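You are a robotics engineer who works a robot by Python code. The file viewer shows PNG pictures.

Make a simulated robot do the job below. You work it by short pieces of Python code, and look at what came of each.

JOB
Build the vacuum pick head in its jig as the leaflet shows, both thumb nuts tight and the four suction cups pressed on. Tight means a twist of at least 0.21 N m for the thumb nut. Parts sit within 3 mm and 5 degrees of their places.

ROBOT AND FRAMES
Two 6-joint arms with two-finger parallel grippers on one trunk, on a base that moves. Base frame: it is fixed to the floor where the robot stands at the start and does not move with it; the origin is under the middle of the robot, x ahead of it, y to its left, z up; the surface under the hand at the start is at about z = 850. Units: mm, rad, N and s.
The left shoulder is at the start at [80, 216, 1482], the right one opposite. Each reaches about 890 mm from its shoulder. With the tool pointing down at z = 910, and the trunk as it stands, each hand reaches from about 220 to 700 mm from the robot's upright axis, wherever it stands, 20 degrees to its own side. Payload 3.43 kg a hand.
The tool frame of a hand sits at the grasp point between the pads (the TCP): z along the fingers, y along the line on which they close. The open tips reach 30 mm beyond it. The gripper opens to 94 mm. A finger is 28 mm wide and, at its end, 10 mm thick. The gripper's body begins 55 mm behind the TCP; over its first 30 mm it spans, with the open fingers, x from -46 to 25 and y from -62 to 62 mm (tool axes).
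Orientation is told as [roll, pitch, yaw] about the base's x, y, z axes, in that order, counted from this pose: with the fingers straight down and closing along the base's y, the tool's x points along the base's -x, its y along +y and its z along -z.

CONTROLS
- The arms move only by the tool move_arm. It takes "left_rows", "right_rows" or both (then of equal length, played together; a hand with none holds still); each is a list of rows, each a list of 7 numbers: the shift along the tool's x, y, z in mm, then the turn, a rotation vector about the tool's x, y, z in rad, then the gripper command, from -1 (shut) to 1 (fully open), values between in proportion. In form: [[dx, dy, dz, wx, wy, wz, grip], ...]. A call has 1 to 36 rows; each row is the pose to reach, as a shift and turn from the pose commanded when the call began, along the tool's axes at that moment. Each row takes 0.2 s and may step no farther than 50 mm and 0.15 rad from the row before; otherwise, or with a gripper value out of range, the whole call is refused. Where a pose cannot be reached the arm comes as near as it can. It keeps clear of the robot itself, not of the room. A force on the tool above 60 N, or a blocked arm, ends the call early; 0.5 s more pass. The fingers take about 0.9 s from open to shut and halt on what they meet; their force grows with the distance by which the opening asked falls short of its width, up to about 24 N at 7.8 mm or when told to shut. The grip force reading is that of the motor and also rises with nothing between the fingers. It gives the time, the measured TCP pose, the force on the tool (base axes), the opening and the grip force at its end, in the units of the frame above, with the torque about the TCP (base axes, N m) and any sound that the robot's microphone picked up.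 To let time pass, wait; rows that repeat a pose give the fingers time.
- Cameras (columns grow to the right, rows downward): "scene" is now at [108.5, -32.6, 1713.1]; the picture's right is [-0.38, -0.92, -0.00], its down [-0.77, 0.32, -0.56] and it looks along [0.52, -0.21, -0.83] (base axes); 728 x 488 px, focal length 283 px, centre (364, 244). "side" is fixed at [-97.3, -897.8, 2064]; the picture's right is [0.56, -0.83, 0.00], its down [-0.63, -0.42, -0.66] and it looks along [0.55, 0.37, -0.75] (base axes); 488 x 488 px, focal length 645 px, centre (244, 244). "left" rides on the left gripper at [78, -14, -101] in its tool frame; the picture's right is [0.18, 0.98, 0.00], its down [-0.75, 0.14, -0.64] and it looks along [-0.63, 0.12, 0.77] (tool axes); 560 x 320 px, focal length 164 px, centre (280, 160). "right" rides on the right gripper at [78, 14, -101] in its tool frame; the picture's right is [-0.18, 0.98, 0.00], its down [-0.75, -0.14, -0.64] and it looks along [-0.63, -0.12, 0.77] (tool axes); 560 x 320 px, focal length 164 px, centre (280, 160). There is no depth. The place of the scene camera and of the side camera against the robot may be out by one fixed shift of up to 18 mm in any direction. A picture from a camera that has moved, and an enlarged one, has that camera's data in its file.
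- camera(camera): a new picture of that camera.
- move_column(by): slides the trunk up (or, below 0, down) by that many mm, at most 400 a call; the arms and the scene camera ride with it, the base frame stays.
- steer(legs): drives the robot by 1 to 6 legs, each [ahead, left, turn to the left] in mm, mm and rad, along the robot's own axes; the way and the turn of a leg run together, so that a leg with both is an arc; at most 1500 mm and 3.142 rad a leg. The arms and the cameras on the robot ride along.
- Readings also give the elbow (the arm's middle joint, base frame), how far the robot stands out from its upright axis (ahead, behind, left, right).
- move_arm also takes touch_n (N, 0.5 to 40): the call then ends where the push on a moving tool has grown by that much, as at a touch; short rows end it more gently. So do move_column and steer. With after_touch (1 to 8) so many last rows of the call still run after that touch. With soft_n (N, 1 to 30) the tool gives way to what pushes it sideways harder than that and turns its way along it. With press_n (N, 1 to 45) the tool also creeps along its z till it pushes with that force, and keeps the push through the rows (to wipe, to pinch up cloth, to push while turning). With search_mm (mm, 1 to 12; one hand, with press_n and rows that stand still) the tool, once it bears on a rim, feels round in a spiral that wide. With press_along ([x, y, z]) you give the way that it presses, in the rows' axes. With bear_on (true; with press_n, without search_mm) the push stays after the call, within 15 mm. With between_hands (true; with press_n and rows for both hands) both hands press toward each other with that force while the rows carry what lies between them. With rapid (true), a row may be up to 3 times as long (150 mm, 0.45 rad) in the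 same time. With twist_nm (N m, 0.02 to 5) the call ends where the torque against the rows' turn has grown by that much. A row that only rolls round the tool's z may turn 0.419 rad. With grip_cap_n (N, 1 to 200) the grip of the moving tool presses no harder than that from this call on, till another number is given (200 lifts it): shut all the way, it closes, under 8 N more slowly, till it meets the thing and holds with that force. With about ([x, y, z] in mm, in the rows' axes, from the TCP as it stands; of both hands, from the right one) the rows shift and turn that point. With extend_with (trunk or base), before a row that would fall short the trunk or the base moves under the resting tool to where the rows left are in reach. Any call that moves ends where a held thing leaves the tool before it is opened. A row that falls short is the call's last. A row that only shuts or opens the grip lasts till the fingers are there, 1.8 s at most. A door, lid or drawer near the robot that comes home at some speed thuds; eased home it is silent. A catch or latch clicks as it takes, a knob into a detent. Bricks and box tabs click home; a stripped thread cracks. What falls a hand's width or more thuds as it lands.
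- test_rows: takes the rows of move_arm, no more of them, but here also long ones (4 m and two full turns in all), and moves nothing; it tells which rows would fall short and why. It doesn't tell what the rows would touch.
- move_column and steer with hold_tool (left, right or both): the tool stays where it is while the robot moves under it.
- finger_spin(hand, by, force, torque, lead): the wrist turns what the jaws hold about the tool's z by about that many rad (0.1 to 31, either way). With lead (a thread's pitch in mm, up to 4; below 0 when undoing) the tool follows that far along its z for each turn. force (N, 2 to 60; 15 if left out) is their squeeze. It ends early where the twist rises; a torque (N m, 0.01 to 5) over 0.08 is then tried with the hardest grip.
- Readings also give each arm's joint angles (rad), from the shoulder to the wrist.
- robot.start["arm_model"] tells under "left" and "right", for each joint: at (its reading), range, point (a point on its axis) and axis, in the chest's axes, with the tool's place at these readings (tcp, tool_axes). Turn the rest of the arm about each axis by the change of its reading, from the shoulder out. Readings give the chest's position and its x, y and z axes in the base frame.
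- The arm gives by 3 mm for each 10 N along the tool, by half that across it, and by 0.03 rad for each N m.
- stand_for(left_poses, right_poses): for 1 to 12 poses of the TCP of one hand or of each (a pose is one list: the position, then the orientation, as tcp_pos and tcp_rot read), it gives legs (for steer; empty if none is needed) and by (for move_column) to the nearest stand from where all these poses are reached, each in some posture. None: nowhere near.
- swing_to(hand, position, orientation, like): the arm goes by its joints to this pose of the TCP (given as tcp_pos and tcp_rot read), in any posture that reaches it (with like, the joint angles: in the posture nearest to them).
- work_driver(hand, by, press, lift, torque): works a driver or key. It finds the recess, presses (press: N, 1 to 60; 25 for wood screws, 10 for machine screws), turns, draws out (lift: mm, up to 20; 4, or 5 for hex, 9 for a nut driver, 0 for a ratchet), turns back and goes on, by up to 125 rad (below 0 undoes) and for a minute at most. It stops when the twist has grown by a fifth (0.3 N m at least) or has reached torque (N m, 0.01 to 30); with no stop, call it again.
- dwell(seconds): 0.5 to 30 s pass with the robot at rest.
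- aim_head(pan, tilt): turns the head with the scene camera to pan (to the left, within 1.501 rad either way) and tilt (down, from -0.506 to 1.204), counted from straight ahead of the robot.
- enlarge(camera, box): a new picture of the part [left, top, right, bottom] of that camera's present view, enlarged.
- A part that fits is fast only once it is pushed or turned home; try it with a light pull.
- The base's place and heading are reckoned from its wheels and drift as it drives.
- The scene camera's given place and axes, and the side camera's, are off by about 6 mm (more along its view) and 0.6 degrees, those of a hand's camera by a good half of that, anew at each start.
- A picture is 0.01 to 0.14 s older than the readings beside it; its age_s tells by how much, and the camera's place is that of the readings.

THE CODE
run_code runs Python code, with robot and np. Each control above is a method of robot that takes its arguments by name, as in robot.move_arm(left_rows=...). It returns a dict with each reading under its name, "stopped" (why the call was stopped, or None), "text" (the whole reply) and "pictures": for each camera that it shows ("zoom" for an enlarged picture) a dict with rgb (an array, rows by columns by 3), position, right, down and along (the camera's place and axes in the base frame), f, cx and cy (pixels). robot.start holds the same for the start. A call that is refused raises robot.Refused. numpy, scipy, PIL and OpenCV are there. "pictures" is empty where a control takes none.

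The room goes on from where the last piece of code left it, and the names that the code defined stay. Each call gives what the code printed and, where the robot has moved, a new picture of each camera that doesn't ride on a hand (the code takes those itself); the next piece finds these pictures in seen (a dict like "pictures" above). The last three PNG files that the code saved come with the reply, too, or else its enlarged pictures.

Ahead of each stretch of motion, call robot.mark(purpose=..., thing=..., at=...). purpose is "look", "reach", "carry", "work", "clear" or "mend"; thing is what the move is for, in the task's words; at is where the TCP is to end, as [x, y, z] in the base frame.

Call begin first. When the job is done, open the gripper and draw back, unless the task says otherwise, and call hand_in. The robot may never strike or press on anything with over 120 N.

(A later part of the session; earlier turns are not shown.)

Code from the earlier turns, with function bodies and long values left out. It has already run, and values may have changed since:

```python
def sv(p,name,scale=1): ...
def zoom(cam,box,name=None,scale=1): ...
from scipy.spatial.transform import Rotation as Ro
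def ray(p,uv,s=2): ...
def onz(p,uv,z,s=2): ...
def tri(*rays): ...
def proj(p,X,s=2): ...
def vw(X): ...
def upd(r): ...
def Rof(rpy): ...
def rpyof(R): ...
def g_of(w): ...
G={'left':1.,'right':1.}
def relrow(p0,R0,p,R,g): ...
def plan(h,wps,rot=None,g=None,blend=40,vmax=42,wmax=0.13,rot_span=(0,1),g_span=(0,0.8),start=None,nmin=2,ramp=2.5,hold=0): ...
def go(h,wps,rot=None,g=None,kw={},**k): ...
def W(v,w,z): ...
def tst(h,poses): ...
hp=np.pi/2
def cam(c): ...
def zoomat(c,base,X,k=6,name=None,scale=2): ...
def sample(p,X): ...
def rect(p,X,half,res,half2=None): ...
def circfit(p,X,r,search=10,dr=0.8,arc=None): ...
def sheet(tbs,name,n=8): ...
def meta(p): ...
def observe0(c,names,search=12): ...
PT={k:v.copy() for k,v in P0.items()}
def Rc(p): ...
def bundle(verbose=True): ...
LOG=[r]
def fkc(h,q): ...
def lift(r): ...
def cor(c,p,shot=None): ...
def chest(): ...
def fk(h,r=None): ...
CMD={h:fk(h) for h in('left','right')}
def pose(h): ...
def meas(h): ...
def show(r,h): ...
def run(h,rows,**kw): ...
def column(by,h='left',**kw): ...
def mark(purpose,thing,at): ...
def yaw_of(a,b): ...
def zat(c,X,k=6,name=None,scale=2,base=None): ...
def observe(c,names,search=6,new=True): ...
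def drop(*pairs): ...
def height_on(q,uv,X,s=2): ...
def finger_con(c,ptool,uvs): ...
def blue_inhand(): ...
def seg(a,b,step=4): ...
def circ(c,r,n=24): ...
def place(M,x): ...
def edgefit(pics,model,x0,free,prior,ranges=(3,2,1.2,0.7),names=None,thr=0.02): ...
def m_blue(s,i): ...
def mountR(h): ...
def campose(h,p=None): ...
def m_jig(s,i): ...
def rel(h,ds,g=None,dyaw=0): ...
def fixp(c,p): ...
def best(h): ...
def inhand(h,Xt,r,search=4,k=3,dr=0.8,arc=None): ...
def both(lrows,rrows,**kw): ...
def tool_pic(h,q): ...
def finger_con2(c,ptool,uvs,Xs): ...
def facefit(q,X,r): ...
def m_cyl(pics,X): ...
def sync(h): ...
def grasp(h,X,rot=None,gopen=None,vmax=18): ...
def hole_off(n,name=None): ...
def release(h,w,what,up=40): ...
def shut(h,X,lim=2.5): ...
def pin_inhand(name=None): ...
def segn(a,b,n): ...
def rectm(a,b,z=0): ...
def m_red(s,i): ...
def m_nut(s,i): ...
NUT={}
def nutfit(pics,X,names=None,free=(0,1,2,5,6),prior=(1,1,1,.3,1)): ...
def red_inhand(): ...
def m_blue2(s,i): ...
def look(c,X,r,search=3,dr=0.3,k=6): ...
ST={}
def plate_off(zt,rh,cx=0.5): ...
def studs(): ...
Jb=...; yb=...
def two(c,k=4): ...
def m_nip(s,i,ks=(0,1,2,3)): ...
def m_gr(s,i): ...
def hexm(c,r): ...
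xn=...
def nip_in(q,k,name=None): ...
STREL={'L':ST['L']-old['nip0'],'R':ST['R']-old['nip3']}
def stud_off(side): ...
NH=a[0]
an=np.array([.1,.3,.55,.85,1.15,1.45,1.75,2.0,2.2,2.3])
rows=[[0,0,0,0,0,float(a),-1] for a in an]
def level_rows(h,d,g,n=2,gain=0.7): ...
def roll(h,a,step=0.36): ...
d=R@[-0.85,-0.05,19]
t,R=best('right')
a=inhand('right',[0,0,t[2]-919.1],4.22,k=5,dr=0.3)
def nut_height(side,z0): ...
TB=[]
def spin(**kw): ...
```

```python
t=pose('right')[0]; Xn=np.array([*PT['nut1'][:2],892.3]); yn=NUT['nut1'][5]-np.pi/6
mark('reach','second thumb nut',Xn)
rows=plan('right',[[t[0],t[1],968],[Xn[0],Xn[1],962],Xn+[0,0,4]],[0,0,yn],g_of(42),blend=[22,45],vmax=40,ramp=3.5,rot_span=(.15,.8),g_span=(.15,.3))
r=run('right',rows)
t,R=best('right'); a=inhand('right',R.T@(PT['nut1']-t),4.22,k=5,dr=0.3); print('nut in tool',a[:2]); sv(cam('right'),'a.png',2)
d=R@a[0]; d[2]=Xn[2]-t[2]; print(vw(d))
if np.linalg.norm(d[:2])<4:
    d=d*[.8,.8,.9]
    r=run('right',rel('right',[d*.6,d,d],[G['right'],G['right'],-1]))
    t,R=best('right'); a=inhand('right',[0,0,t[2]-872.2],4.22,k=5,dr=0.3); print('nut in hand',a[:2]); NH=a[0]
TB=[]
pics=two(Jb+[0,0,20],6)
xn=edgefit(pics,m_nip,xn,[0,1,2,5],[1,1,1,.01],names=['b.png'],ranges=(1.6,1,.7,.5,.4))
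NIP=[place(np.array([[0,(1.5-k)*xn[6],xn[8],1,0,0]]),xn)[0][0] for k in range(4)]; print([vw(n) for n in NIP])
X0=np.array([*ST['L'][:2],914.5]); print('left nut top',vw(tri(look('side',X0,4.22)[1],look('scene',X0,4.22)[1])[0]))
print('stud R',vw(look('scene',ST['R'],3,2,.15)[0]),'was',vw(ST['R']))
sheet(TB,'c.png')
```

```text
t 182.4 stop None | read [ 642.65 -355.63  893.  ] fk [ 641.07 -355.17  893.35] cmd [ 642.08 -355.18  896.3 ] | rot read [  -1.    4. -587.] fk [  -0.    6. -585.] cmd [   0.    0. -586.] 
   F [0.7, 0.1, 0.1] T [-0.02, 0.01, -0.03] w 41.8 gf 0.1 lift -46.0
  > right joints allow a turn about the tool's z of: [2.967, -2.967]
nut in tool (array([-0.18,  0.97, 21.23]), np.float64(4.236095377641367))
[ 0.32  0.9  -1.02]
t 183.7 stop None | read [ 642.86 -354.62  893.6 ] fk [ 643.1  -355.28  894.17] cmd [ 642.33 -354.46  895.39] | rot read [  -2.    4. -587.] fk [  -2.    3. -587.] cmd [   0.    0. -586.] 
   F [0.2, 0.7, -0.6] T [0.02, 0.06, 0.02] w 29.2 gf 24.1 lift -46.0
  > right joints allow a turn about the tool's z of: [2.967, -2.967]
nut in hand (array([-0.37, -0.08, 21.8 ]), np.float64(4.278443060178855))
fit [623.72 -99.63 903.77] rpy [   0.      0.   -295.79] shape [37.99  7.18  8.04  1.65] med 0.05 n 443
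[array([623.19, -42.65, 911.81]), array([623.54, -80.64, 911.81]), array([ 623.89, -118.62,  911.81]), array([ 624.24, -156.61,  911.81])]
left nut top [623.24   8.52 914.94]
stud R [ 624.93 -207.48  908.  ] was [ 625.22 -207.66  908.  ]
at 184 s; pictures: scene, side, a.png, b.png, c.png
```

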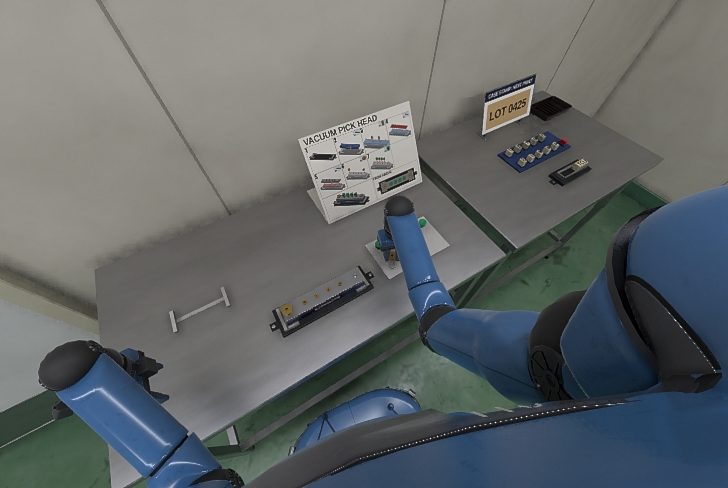

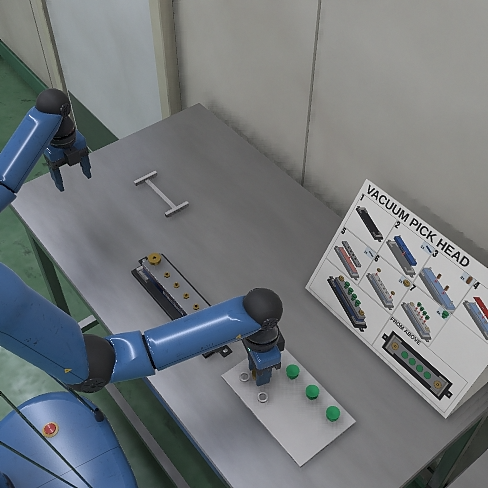

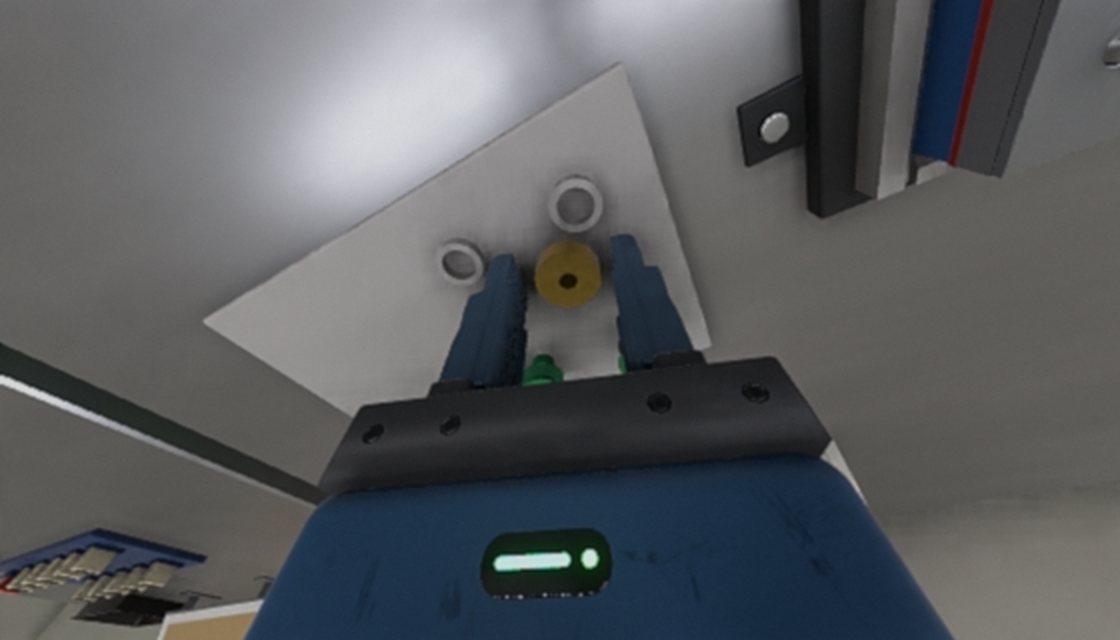

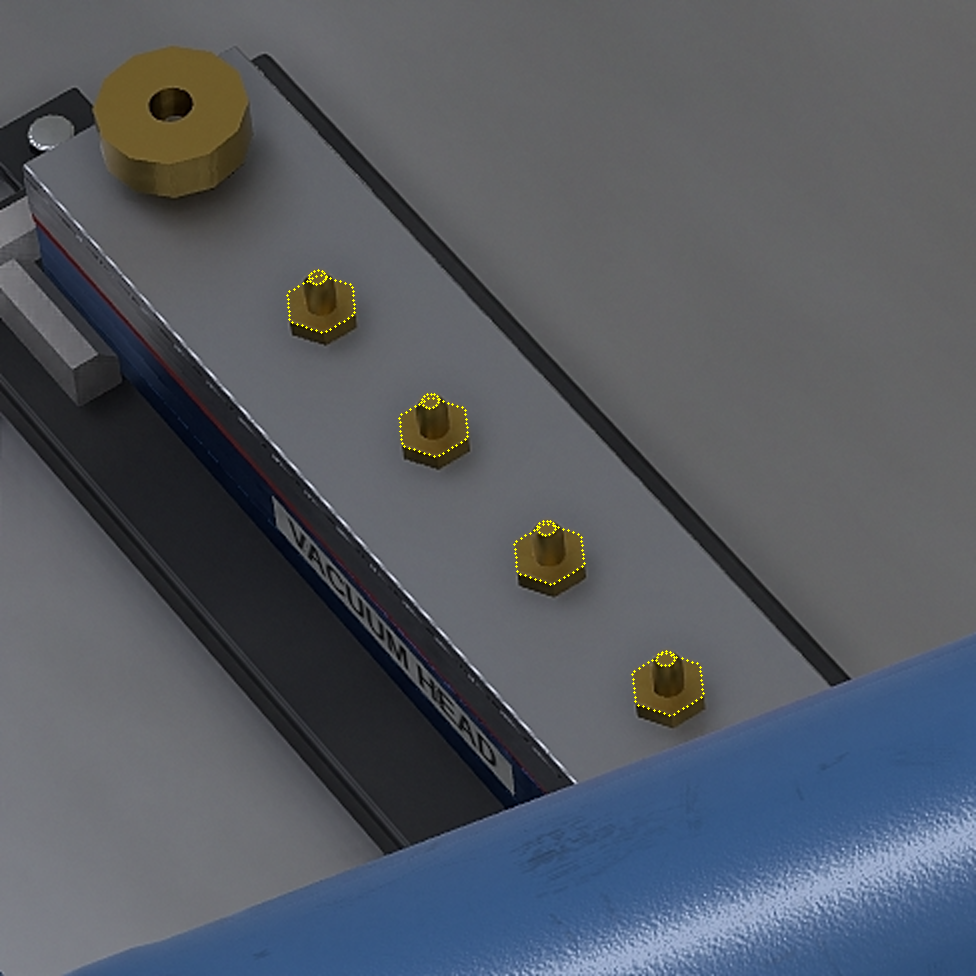

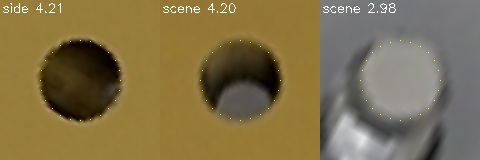

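```python
ST['R']=W(624.95,-207.5,908); ST['L']=W(623.24,8.5,908)
for k in range(4): PT[f'nip{k}']=NIP[k]-[0,0,xn[8]]
STREL['R']=ST['R']-PT['nip3']
def resync(h,a=0.7):
    t,R=best(h); p0,R0=CMD[h]; CMD[h]=(p0+a*(t-p0),R0@Ro.from_rotvec(a*Ro.from_matrix(R0.T@R).as_rotvec()).as_matrix())
resync('right',0.9); t=pose('right')[0]
Rn=Rof([0,0,yb]); Xs=ST['R']-Rn@[NH[0],NH[1],0]
mark('carry','second thumb nut onto the right stud',[Xs[0],Xs[1],941.5])
r=go('right',[[t[0],t[1],966],[Xs[0],Xs[1],966],[Xs[0],Xs[1],949.5]],[0,0,yb],blend=[45,25],vmax=28,ramp=3.5,rot_span=(.15,.85))
d,Cs=stud_off('R')
if np.linalg.norm(d[:2])>0.8:
    dd=d*0.75; dd[2]=0
    r=run('right',rel('right',[dd+[0,0,-1],dd+[0,0,min(-1,d[2]+2)]])); d,Cs=stud_off('R')
if np.linalg.norm(d[:2])<1.3:
    dd=d*0.6; dd[2]=0
    r=run('right',rel('right',[dd+[0,0,-z] for z in np.arange(1,-d[2]+6.5,0.9)]),touch_n=3)
    d,Cs=stud_off('R')
a=inhand('right',NH,4.22,k=5,dr=0.3); print('nut in hand',a[:2]); zat('right',ST['R'],3,'a.png')
```

```text
t 186.4 stop None | read [ 625.37 -207.17  949.  ] fk [ 625.   -206.6   949.42] cmd [ 624.58 -207.42  949.5 ] | rot read [   3.   -4. -291.] fk [   2.   -4. -291.] cmd [   0.    0. -291.] 
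   F [0.0, -0.9, -1.5] T [0.0, 0.03, -0.03] w 29.2 gf 23.6 lift -46.0
  > right joints allow a turn about the tool's z of: [2.967, -2.967]
fit [ 624.87 -156.31  903.77] rpy [   0.      0.   -295.79] shape [] med 0.04 n 55
stud - nut bottom [ 0.06 -0.56 -3.89] stud [ 625.58 -207.21  908.  ]
t 189.2 stop stopped in row 11 (right hand): the force on the tool changed by as much as was asked; the commanded pose now lies on the row's line, as far along as the tool got | read [ 623.94 -205.94  941.1 ] fk [ 623.88 -206.62  940.73] cmd [ 623.88 -206.62  940.73] | rot read [   3.   -5. -291.] fk [   2.   -6. -291.] cmd [   2.   -6. -291.] 
   F [1.8, -2.4, 1.4] T [-0.08, -0.06, 0.02] w 29.2 gf 24.5 lift -46.0
  > right joints allow a turn about the tool's z of: [2.967, -2.967]
  > stopped in row 11 (right hand): the force on the tool changed by as much as was asked; the commanded pose now lies on the row's line, as far along as the tool got
fit [ 623.74 -155.49  903.77] rpy [   0.      0.   -295.79] shape [] med 0.04 n 54
stud - nut bottom [-0.41 -0.14  4.49] stud [ 624.44 -206.39  908.  ]
nut in hand (array([-0.51, -0.09, 21.8 ]), np.float64(4.215416112507701))
at 189 s; pictures: scene, side, a.png
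```

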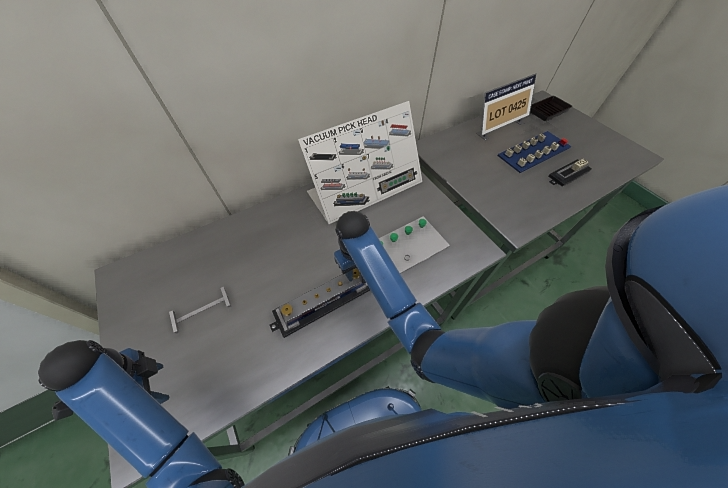

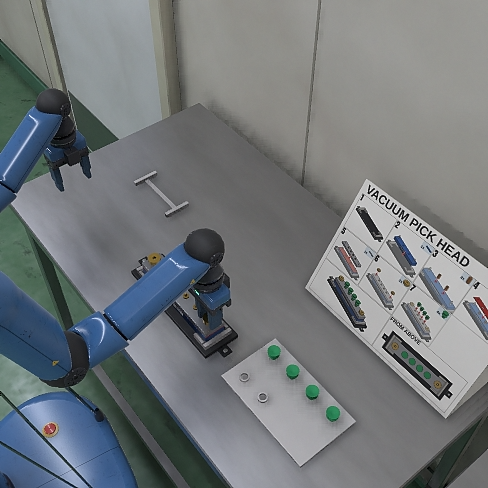

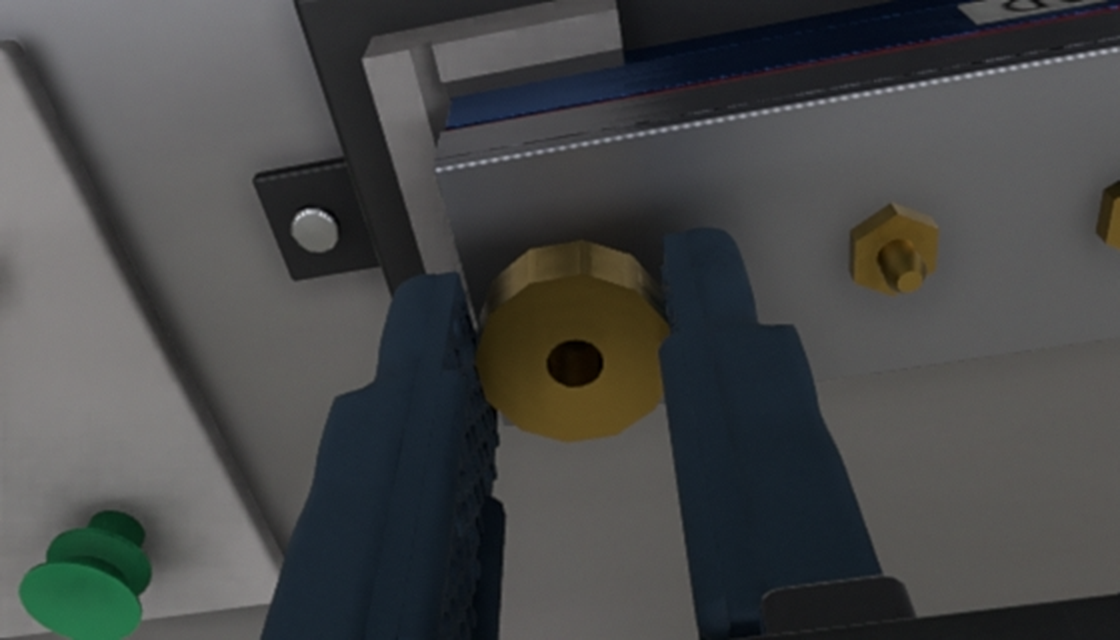

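```python
mark('work','second thumb nut: screw it down',pose('right')[0]-[0,0,5.5])
an=np.array([.1,.3,.55,.85,1.15,1.45,1.75,2.05,2.35,2.6,2.7]); s=pose('right')[1].T@W(0.5,-0.4,0)
rows=[[float(s[0]),float(s[1]),0,0,0,float(a),-1] for a in an]
r=run('right',rows,press_n=4,twist_nm=0.2,about=[-0.45,0,0])
if not r['stopped']:
    t,R=best('right'); d=R@[-0.45,-0.05,21]; d[2]=0
    r=run('right',[[0,0,0,0,0,0,g_of(38)]]+level_rows('right',d,g_of(38),1,gain=0.5))
    r=run('right',roll('right',-np.pi))
    t,R=best('right'); a=inhand('right',[0,0,t[2]-918.8],4.22,k=5,dr=0.3); print('nut in hand',a[:2])
zat('right',ST['R'],3,'a.png'); zat('side',ST['R'],6,'b.png')
```

```text
t 191.8 stop None | read [ 623.68 -206.44  941.  ] fk [ 623.85 -207.48  939.75] cmd [ 623.85 -207.48  939.75] | rot read [    2.    -1. -2989.] fk [    2.    -1. -2989.] cmd [    2.    -1. -2989.] 
   F [-1.5, 1.6, 2.9] T [-0.02, -0.01, 0.03] w 29.2 gf 24.0 lift -46.0
  > right joints allow a turn about the tool's z of: [0.175, -5.585]
t 193.8 stop None | read [ 624.83 -207.76  938.9 ] fk [ 624.96 -207.45  939.96] cmd [ 623.43 -207.67  939.75] | rot read [    2.    -1. -2989.] fk [    3.     1. -2987.] cmd [    1.    -1. -2989.] 
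   F [0.4, 0.3, 0.3] T [-0.01, 0.0, 0.0] w 38.2 gf 0.1 lift -46.0
  > right joints allow a turn about the tool's z of: [0.175, -5.585]
t 196.4 stop None | read [ 624.67 -207.91  938.4 ] fk [ 624.98 -207.75  939.78] cmd [ 623.43 -207.67  939.75] | rot read [ -2.  -3. 150.] fk [ -2.  -4. 154.] cmd [ -1.   1. 153.] 
   F [0.8, 0.0, 0.1] T [-0.01, 0.03, 0.0] w 38.2 gf 0.0 lift -46.0
  > right joints allow a turn about the tool's z of: [3.316, -2.443]
nut in hand (array([-0.68,  0.85, 20.76]), np.float64(4.229213022516095))
at 196 s; pictures: scene, side, a.png, b.png
```

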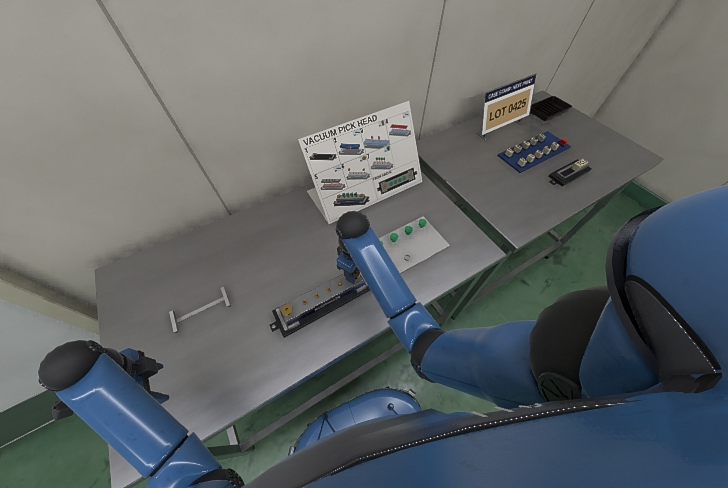

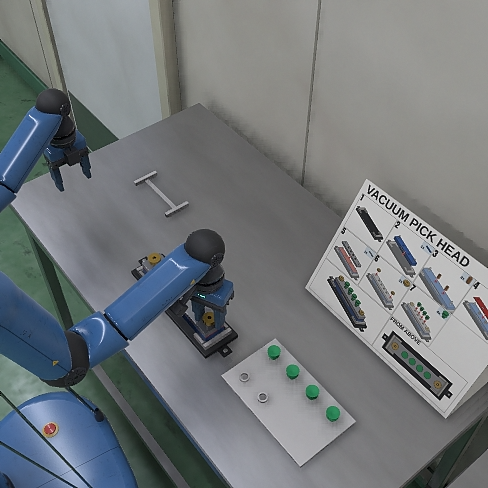

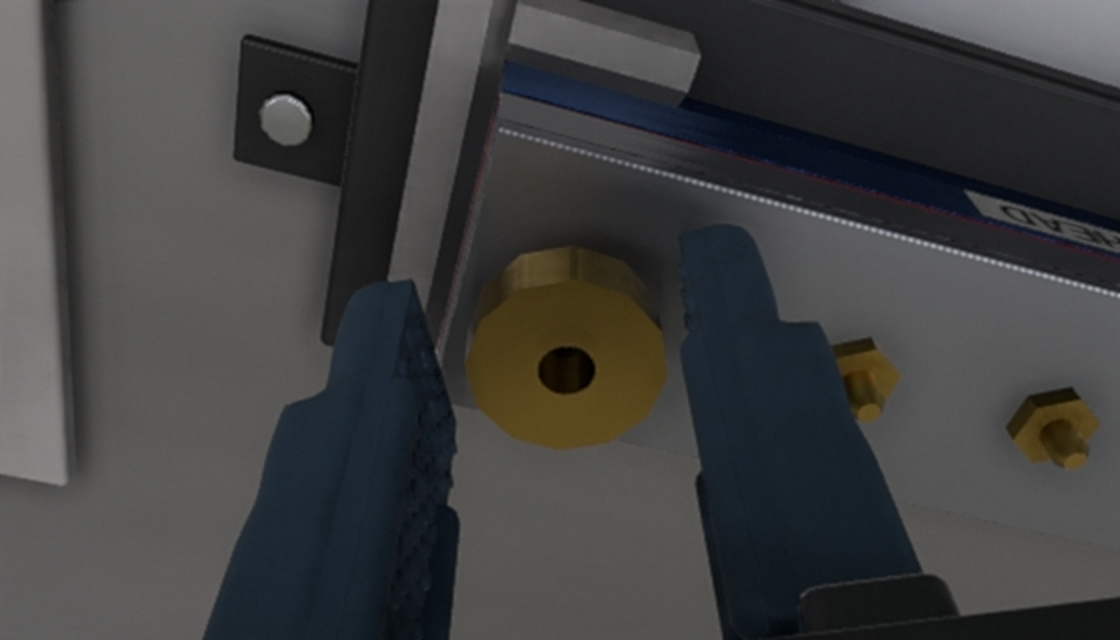

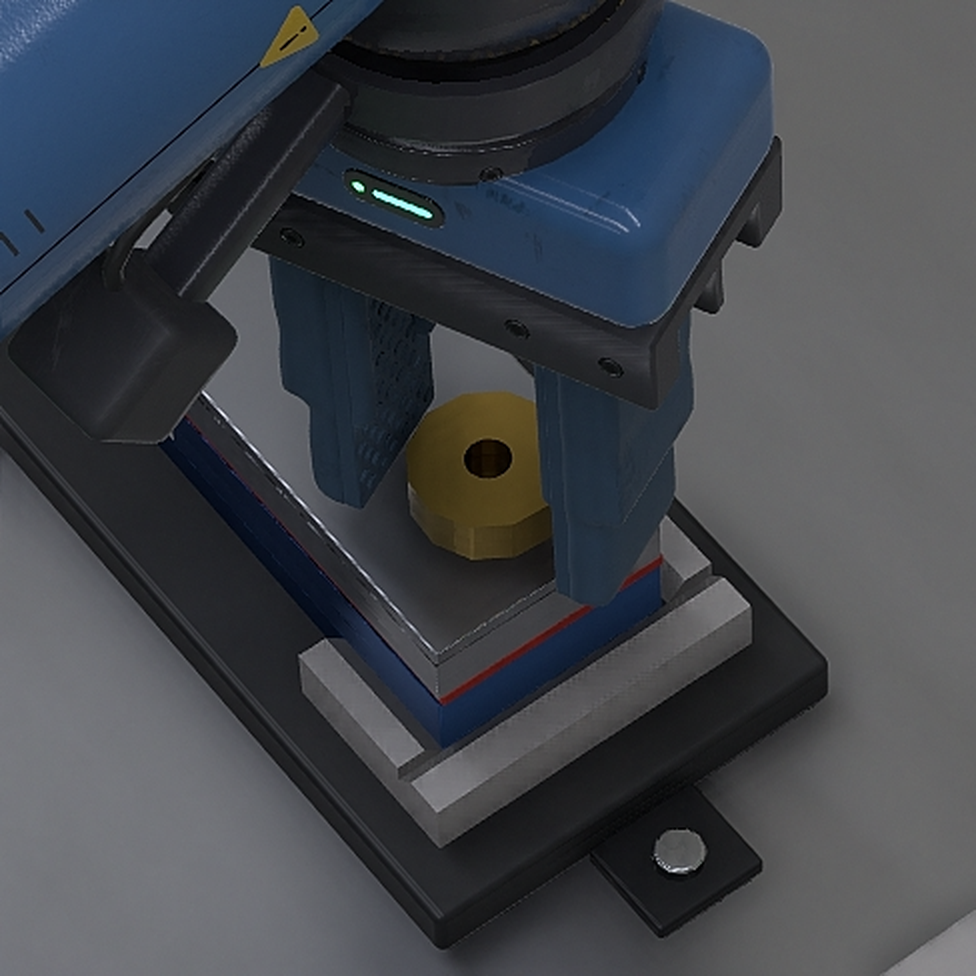

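```python
r=run('right',[[-0.4,0.7,0.8,0,0,0,g_of(33)]])
r=spin(by=28,force=15,torque=0.3,lead=1.25)
TB=[]; x1=nut_height('R',915); sheet(TB,'c.png')
zat('right',ST['R'],3,'a.png'); zat('side',ST['R'],6,'b.png')
```

```text
t 197.1 stop None | read [ 625.12 -207.35  938.8 ] fk [ 624.78 -206.94  938.54] cmd [ 623.48 -206.86  938.95] | rot read [ -2.  -3. 150.] fk [ -1.  -3. 154.] cmd [ -1.   1. 153.] 
   F [0.1, -0.4, 0.0] T [-0.02, -0.03, 0.06] w 33.0 gf 0.0 lift -46.0
  > right joints allow a turn about the tool's z of: [3.316, -2.443]
t 262.0 stop the twist at the wrist rose to the torque asked for | read [ 625.   -206.97  931.6 ] fk [ 624.79 -206.4   932.13] cmd [ 624.81 -206.2   931.98] | rot read [   6.  -18. -259.] fk [   6.  -19. -259.] cmd [   7.  -18. -258.] 
   F [0.1, -0.3, 0.0] T [0.0, -0.01, -0.02] w 44.8 gf 0.0 lift -46.0
  > left_mean force: [0.27, 0.08, 0.0]
  > right_mean force: [0.0, 0.19, 0.78]
  > fingers rolled: 23.457
  > strokes: 11
nut top [ 624.95 -206.23  914.33] [0.4, 0.4] in tool [ 0.18 -0.17 17.64]
at 262 s; pictures: scene, side, c.png, a.png, b.png
```

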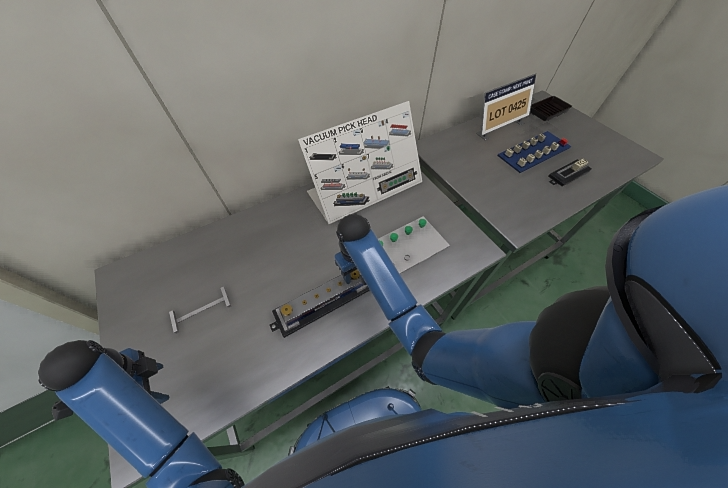

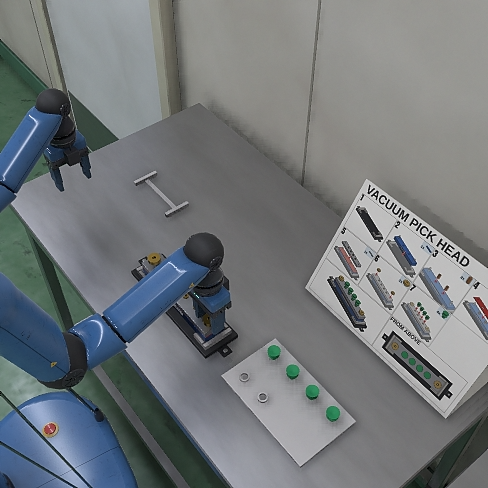

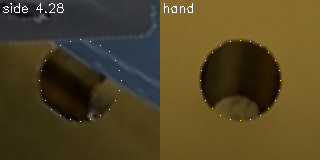

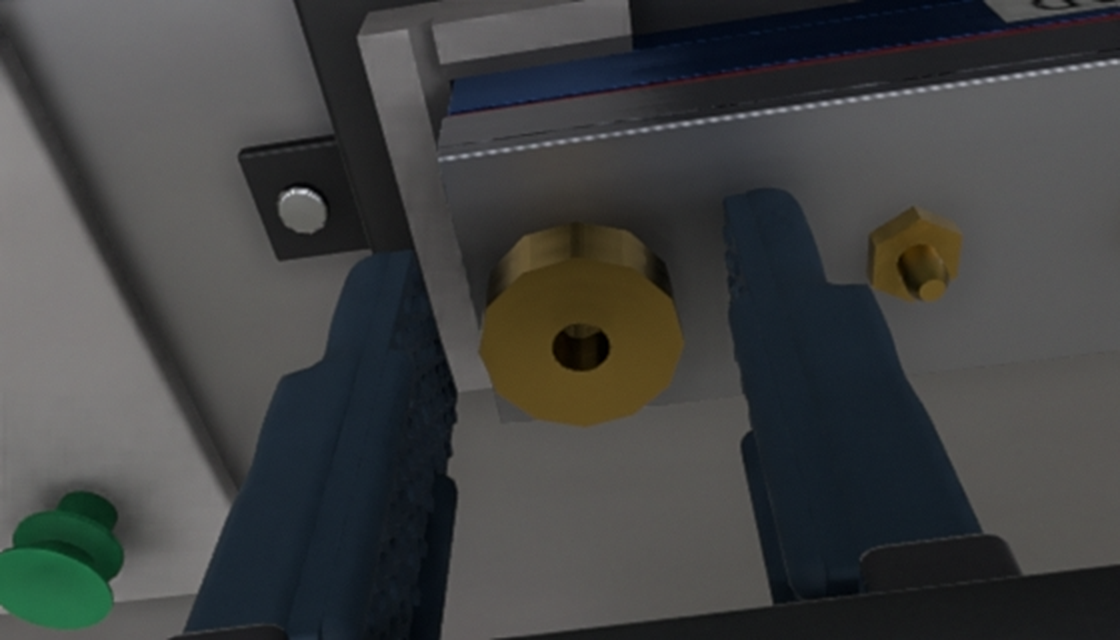

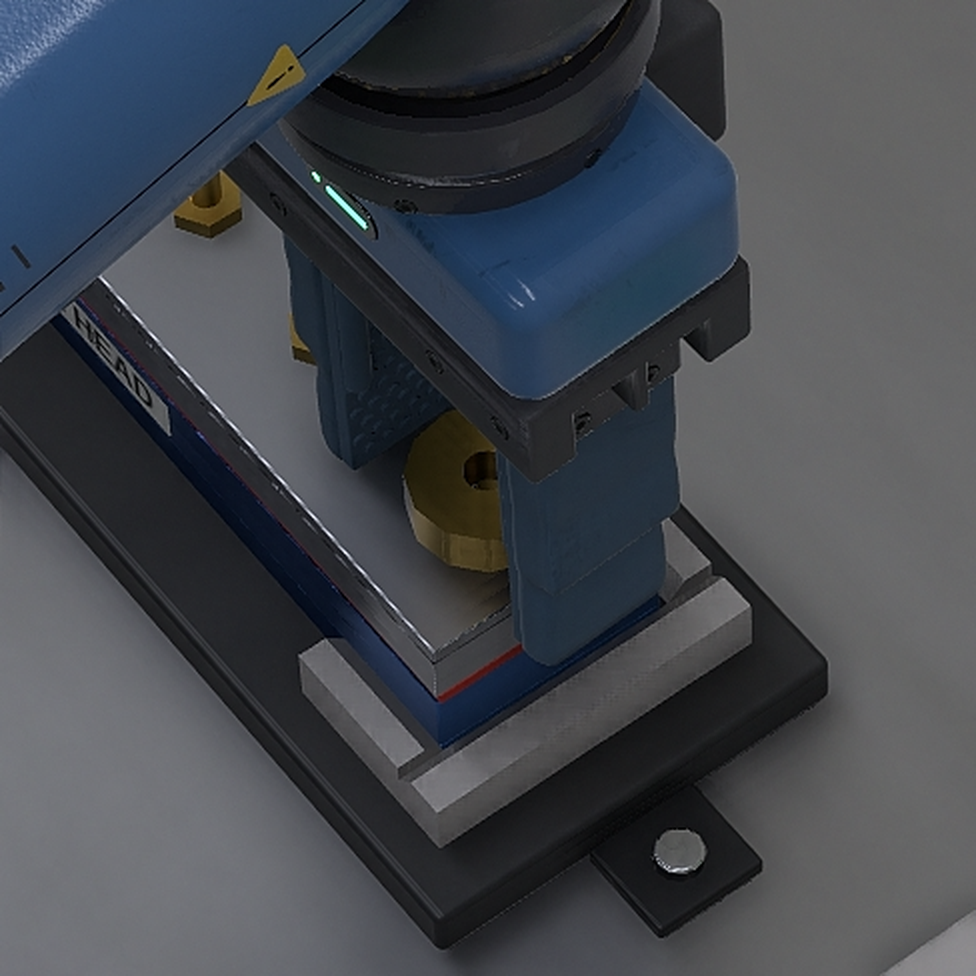

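```python
X0=np.array([*ST['R'][:2],914.8]); n0=nutfit([cor('right',zat('right',x1,4))],x1,free=(0,1,5),prior=(1,1,.3))
resync('right',1.0); t=pose('right')[0]; Xt=np.array([x1[0],x1[1],936.3])
mark('work','second thumb nut: confirm it is tight',Xt)
rows=plan('right',[Xt],[0,0,rpyof(pose('right')[1])[2]],nmin=2)
r=run('right',rows+[rows[-1][:6]+[-1]])
r=run('right',[[0,0,0,0,0,0.015*k,-1] for k in range(1,31)],twist_nm=0.3)
t,R=best('right'); a=inhand('right',[0,0,t[2]-914.6],4.22,k=5,dr=0.3); X1=t+R@a[0]
n1=nutfit([cor('right',zat('right',X1,4))],X1,['a.png'],free=(0,1,5),prior=(1,1,.3))
```

```text
harmonic 0.078 -0.119
fit [ 625.32 -206.13  914.33] rpy [   0.      0.   -130.97] shape [15.] med 0.04 n 96
t 263.9 stop None | read [ 624.82 -206.08  936.  ] fk [ 624.33 -206.35  935.42] cmd [ 624.95 -206.23  936.3 ] | rot read [  -4.    0. -256.] fk [  -3.    2. -256.] cmd [   0.    0. -258.] 
   F [-0.9, -0.7, 0.0] T [0.08, -0.01, -0.01] w 27.1 gf 23.3 lift -46.0
  > right joints allow a turn about the tool's z of: [2.967, -2.967]
t 264.9 stop stopped in row 3 (right hand): the torque grew by the amount asked; the commanded pose is now the measured one | read [ 625.04 -206.12  936.  ] fk [ 625.33 -206.73  935.82] cmd [ 625.33 -206.73  935.82] | rot read [  -3.    3. -272.] fk [  -3.    4. -273.] cmd [  -3.    4. -273.] 
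   F [-2.9, -0.4, 0.1] T [0.23, -0.09, -0.07] w 27.1 gf 24.3 lift -46.0
  > right joints allow a turn about the tool's z of: [2.967, -2.967]
  > stopped in row 3 (right hand): the torque grew by the amount asked; the commanded pose is now the measured one
harmonic 0.071 -0.148
fit [ 624.93 -206.45  914.6 ] rpy [   0.      0.   -122.97] shape [15.] med 0.04 n 90
at 265 s; pictures: scene, side, a.png
```

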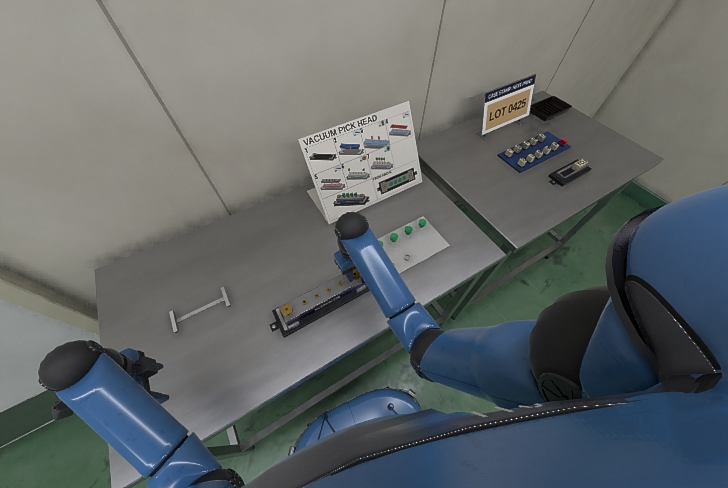

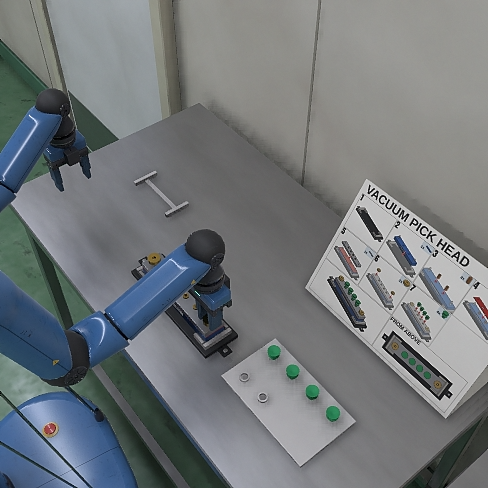

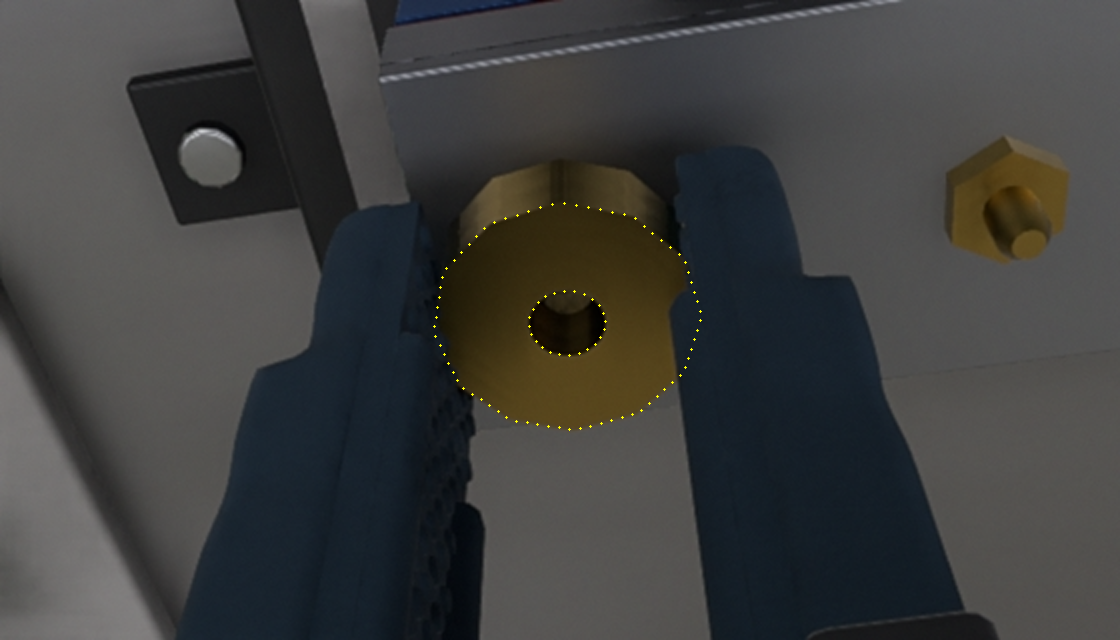

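```python
q=cor('right',zat('right',PT['cup1']-[0,0,12],6,'a.png'))
def m_cup(s,i):
    r1,z1,r2,z2=s
    return np.vstack([circ([0,0,0],14,48),circ([0,0,-z1],r1,48),circ([0,0,-z2],r2,36)])
pics=[q]+two(PT['cup1'],6)[:1]
xc=edgefit(pics,m_cup,[*PT['cup1'],0,0,0,12.6,11.5,6.8,26],[0,1,2,6,7,8,9],[1,1,1,1,2,1,2],names=['b.png'],ranges=(1.5,1,.7,.4))
zoomat('scene',cam('scene'),onz(cam('scene'),(377,163),1000,1),6,'c.png')
```

```text
fit [ 696.36 -338.17  882.73] rpy [0. 0. 0.] shape [12.57 13.16  7.15 25.53] med 0.05 n 217
at 265 s; pictures: a.png, b.png, c.png
```

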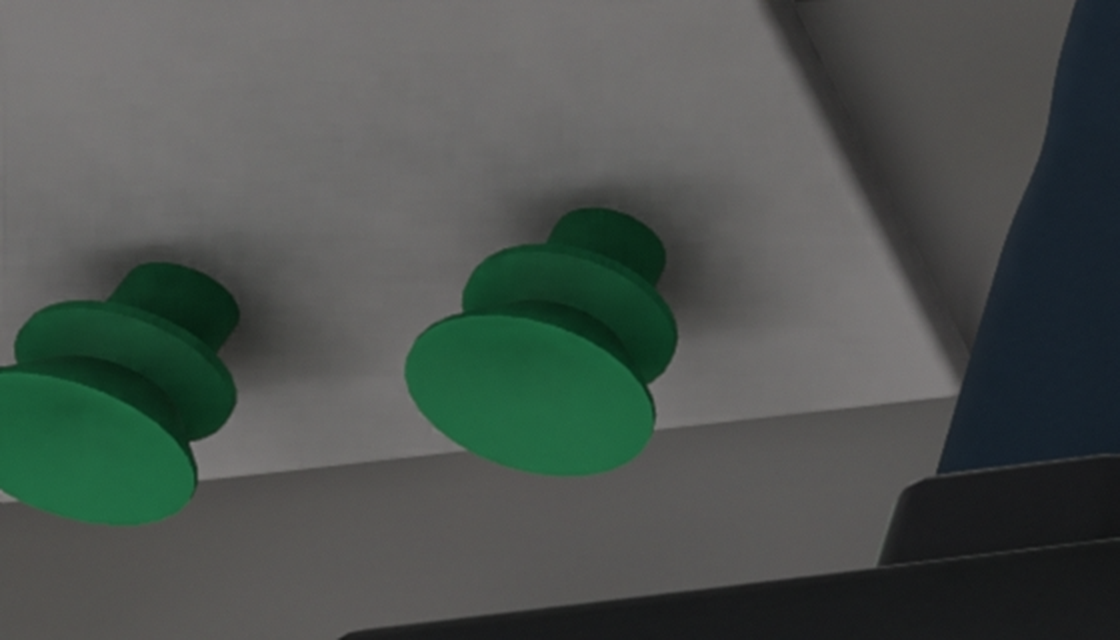

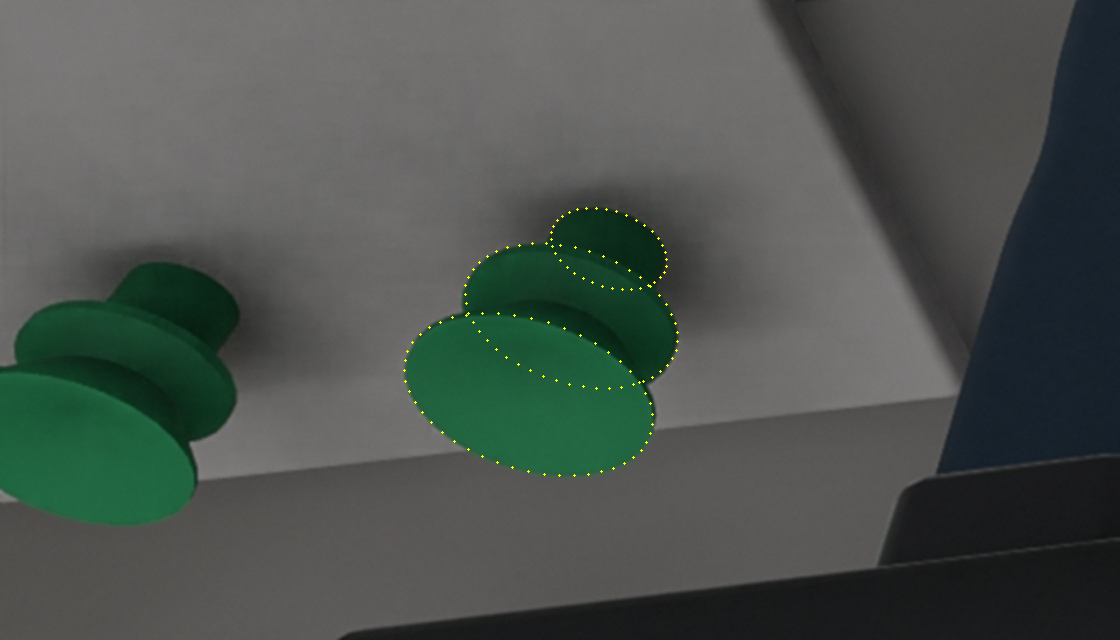

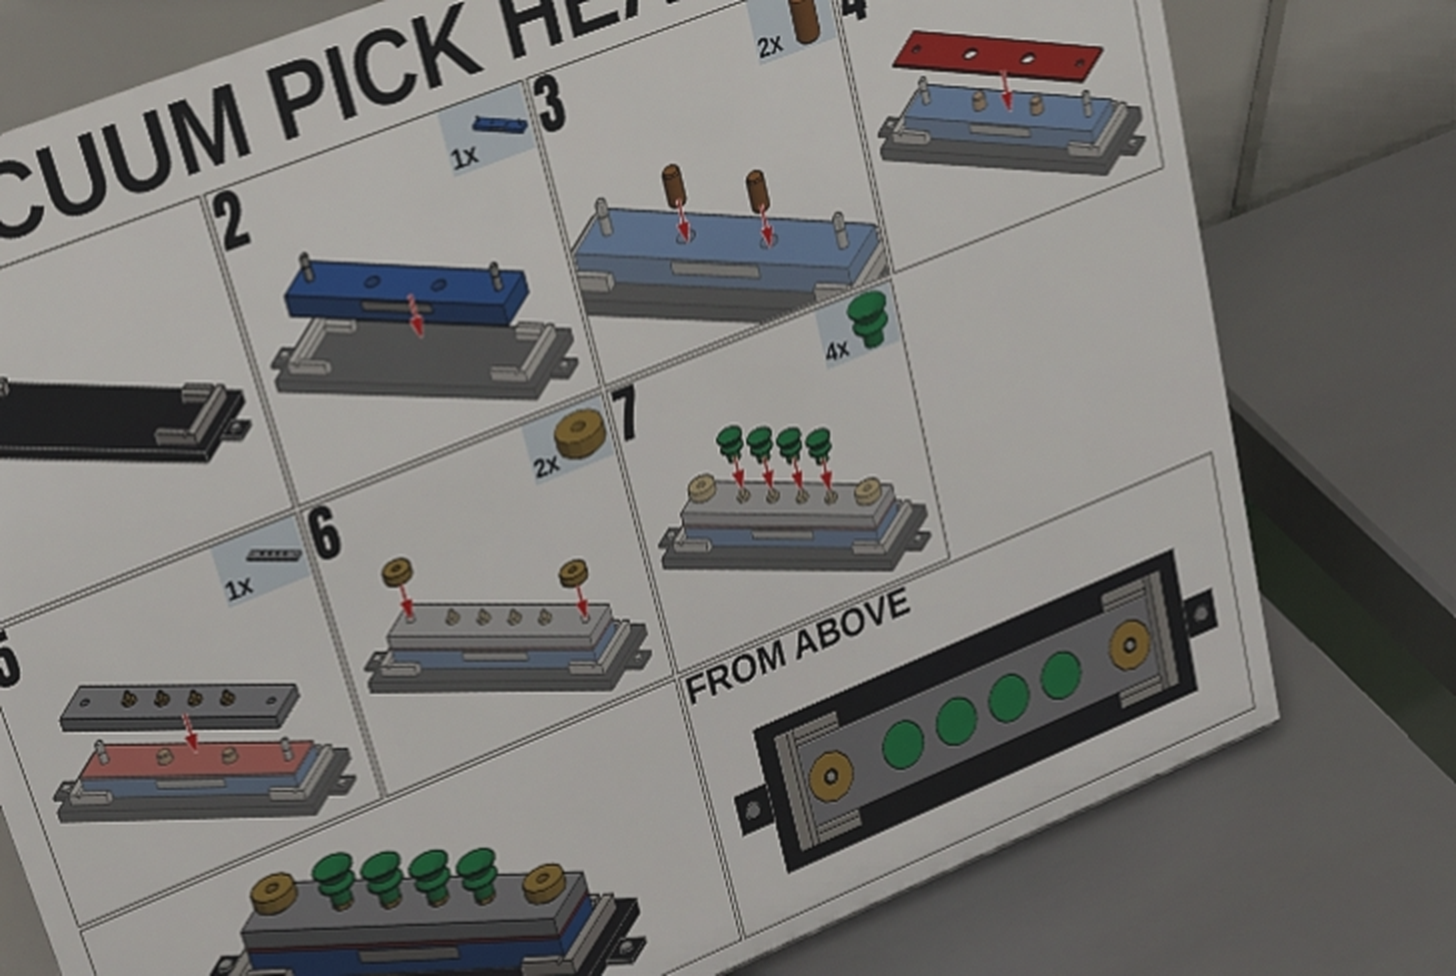

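```python
r=release('right',42,'second thumb nut')
def cup_inhand(z,name=None,free=(0,1)):
    t,R=best('right'); X=t+R@[0,0,z]; q=cor('right',zat('right',X-[0,0,10],3.5)); C,rr,_,tb=circfit(q,X,14,3,0.4)
    def m(s,i):
        a=circ([0,0,0],14,60); b=circ([0,0,-13.16],12.57,60); c=circ([0,0,-25.6],7.1,40)
        return np.vstack([a[np.abs(a[:,0])<12],b[b[:,1]>6]])
    x=edgefit([q],m,[*C,0,0,rpyof(R)[2]+hp],[0,1,3,4],[1,1,.1,.1],ranges=(1.5,1,.6,.4),names=[name])
    top=R.T@(x[:3]-t); bot=R.T@(place(np.array([[0,0,-26,1,0,0.]]),x)[0][0]-t); print('cup top in hand',top,'r',round(rr,2),'bottom',bot); return top,bot
def fetch_cup(n,word):
    resync('right',0.7); t=pose('right')[0]; X=np.array([*PT[n][:2],894.])
    mark('reach',word+' suction cup',X)
    rows=plan('right',[[t[0],t[1],978],[X[0],X[1],960],X+[0,0,2]],[0,0,yb-hp],g_of(44),blend=[25,45],vmax=38,ramp=3.5,rot_span=(.15,.8))
    tt=robot.test_rows(right_rows=rows)['text']; print(len(rows),tt)
    assert 'every row' in tt
    r=run('right',rows)
    t,R=best('right'); a=inhand('right',R.T@(PT[n]-t),14,k=3.5,dr=0.3); d=R@a[0]; d[2]=X[2]-t[2]; print('to go',vw(d))
    assert np.linalg.norm(d[:2])<5
    d=d*[.75,.75,.9]
    r=run('right',rel('right',[d,d],[g_of(38),-1]))
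    return cup_inhand(best('right')[0][2]-PT[n][2],'a.png')
top,bot=fetch_cup('cup1','first')
TB=[]; pics=two(Jb+[0,0,20],6)
xn=edgefit(pics,m_nip,xn,[0,1,2,5],[1,1,1,.01],names=[None,'b.png'],ranges=(1.6,1,.7,.5,.4))
NIP=[place(np.array([[0,(1.5-k)*xn[6],xn[8],1,0,0]]),xn)[0][0] for k in range(4)]; print([vw(n) for n in NIP])
X0=np.array([*ST['L'][:2],914.8]); NL=tri(look('side',X0,4.22)[1],look('scene',X0,4.22)[1])[0]; print('left nut top',vw(NL))
sheet(TB,'c.png')
```

```text
t 265.7 stop None | read [ 625.02 -205.71  936.4 ] fk [ 624.91 -206.33  936.27] cmd [ 625.33 -206.73  935.82] | rot read [  -3.    1. -270.] fk [  -3.    2. -270.] cmd [  -3.    4. -273.] 
   F [0.0, -0.6, -0.7] T [-0.02, -0.04, -0.03] w 42.1 gf 0.2 lift -46.0
  > left_mean force: [0.09, -0.05, 0.17]
  > right_mean force: [-0.08, -0.83, 0.17]
  > right joints allow a turn about the tool's z of: [2.967, -2.967]
23 every row is in reach
t 270.5 stop None | read [ 696.16 -337.11  895.1 ] fk [ 697.46 -338.21  896.07] cmd [ 696.18 -338.2   896.  ] | rot read [    1.     0. -1859.] fk [    2.    -1. -1858.] cmd [    0.     0. -1862.] 
   F [-0.9, 0.4, -0.3] T [0.01, 0.0, 0.01] w 42.1 gf 0.0 lift -46.0
  > right joints allow a turn about the tool's z of: [1.571, -4.189]
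to go [-0.98  0.17 -1.58]
t 271.6 stop None | read [ 695.32 -338.1   894.1 ] fk [ 695.44 -337.72  893.93] cmd [ 695.45 -338.08  894.58] | rot read [    1.     0. -1859.] fk [    0.    -0. -1858.] cmd [    0.     0. -1862.] 
   F [-0.5, 0.6, 1.1] T [0.02, 0.02, 0.05] w 25.7 gf 23.5 lift -46.0
  > right joints allow a turn about the tool's z of: [1.571, -4.189]
fit [ 695.36 -338.15  882.91] rpy [ -10.87    3.23 -286.31] shape [] med 0.06 n 57
cup top in hand [-0.29 -0.05 11.26] r 13.9 bottom [-0.56 -0.17 37.26]
fit [623.31 -99.15 903.83] rpy [   0.      0.   -297.18] shape [37.99  7.18  8.04  1.65] med 0.06 n 386
[array([622.87, -42.17, 911.87]), array([623.16, -80.16, 911.87]), array([ 623.46, -118.14,  911.87]), array([ 623.76, -156.13,  911.87])]
left nut top [622.96   9.01 914.97]
at 272 s; pictures: scene, side, a.png, b.png, c.png
```

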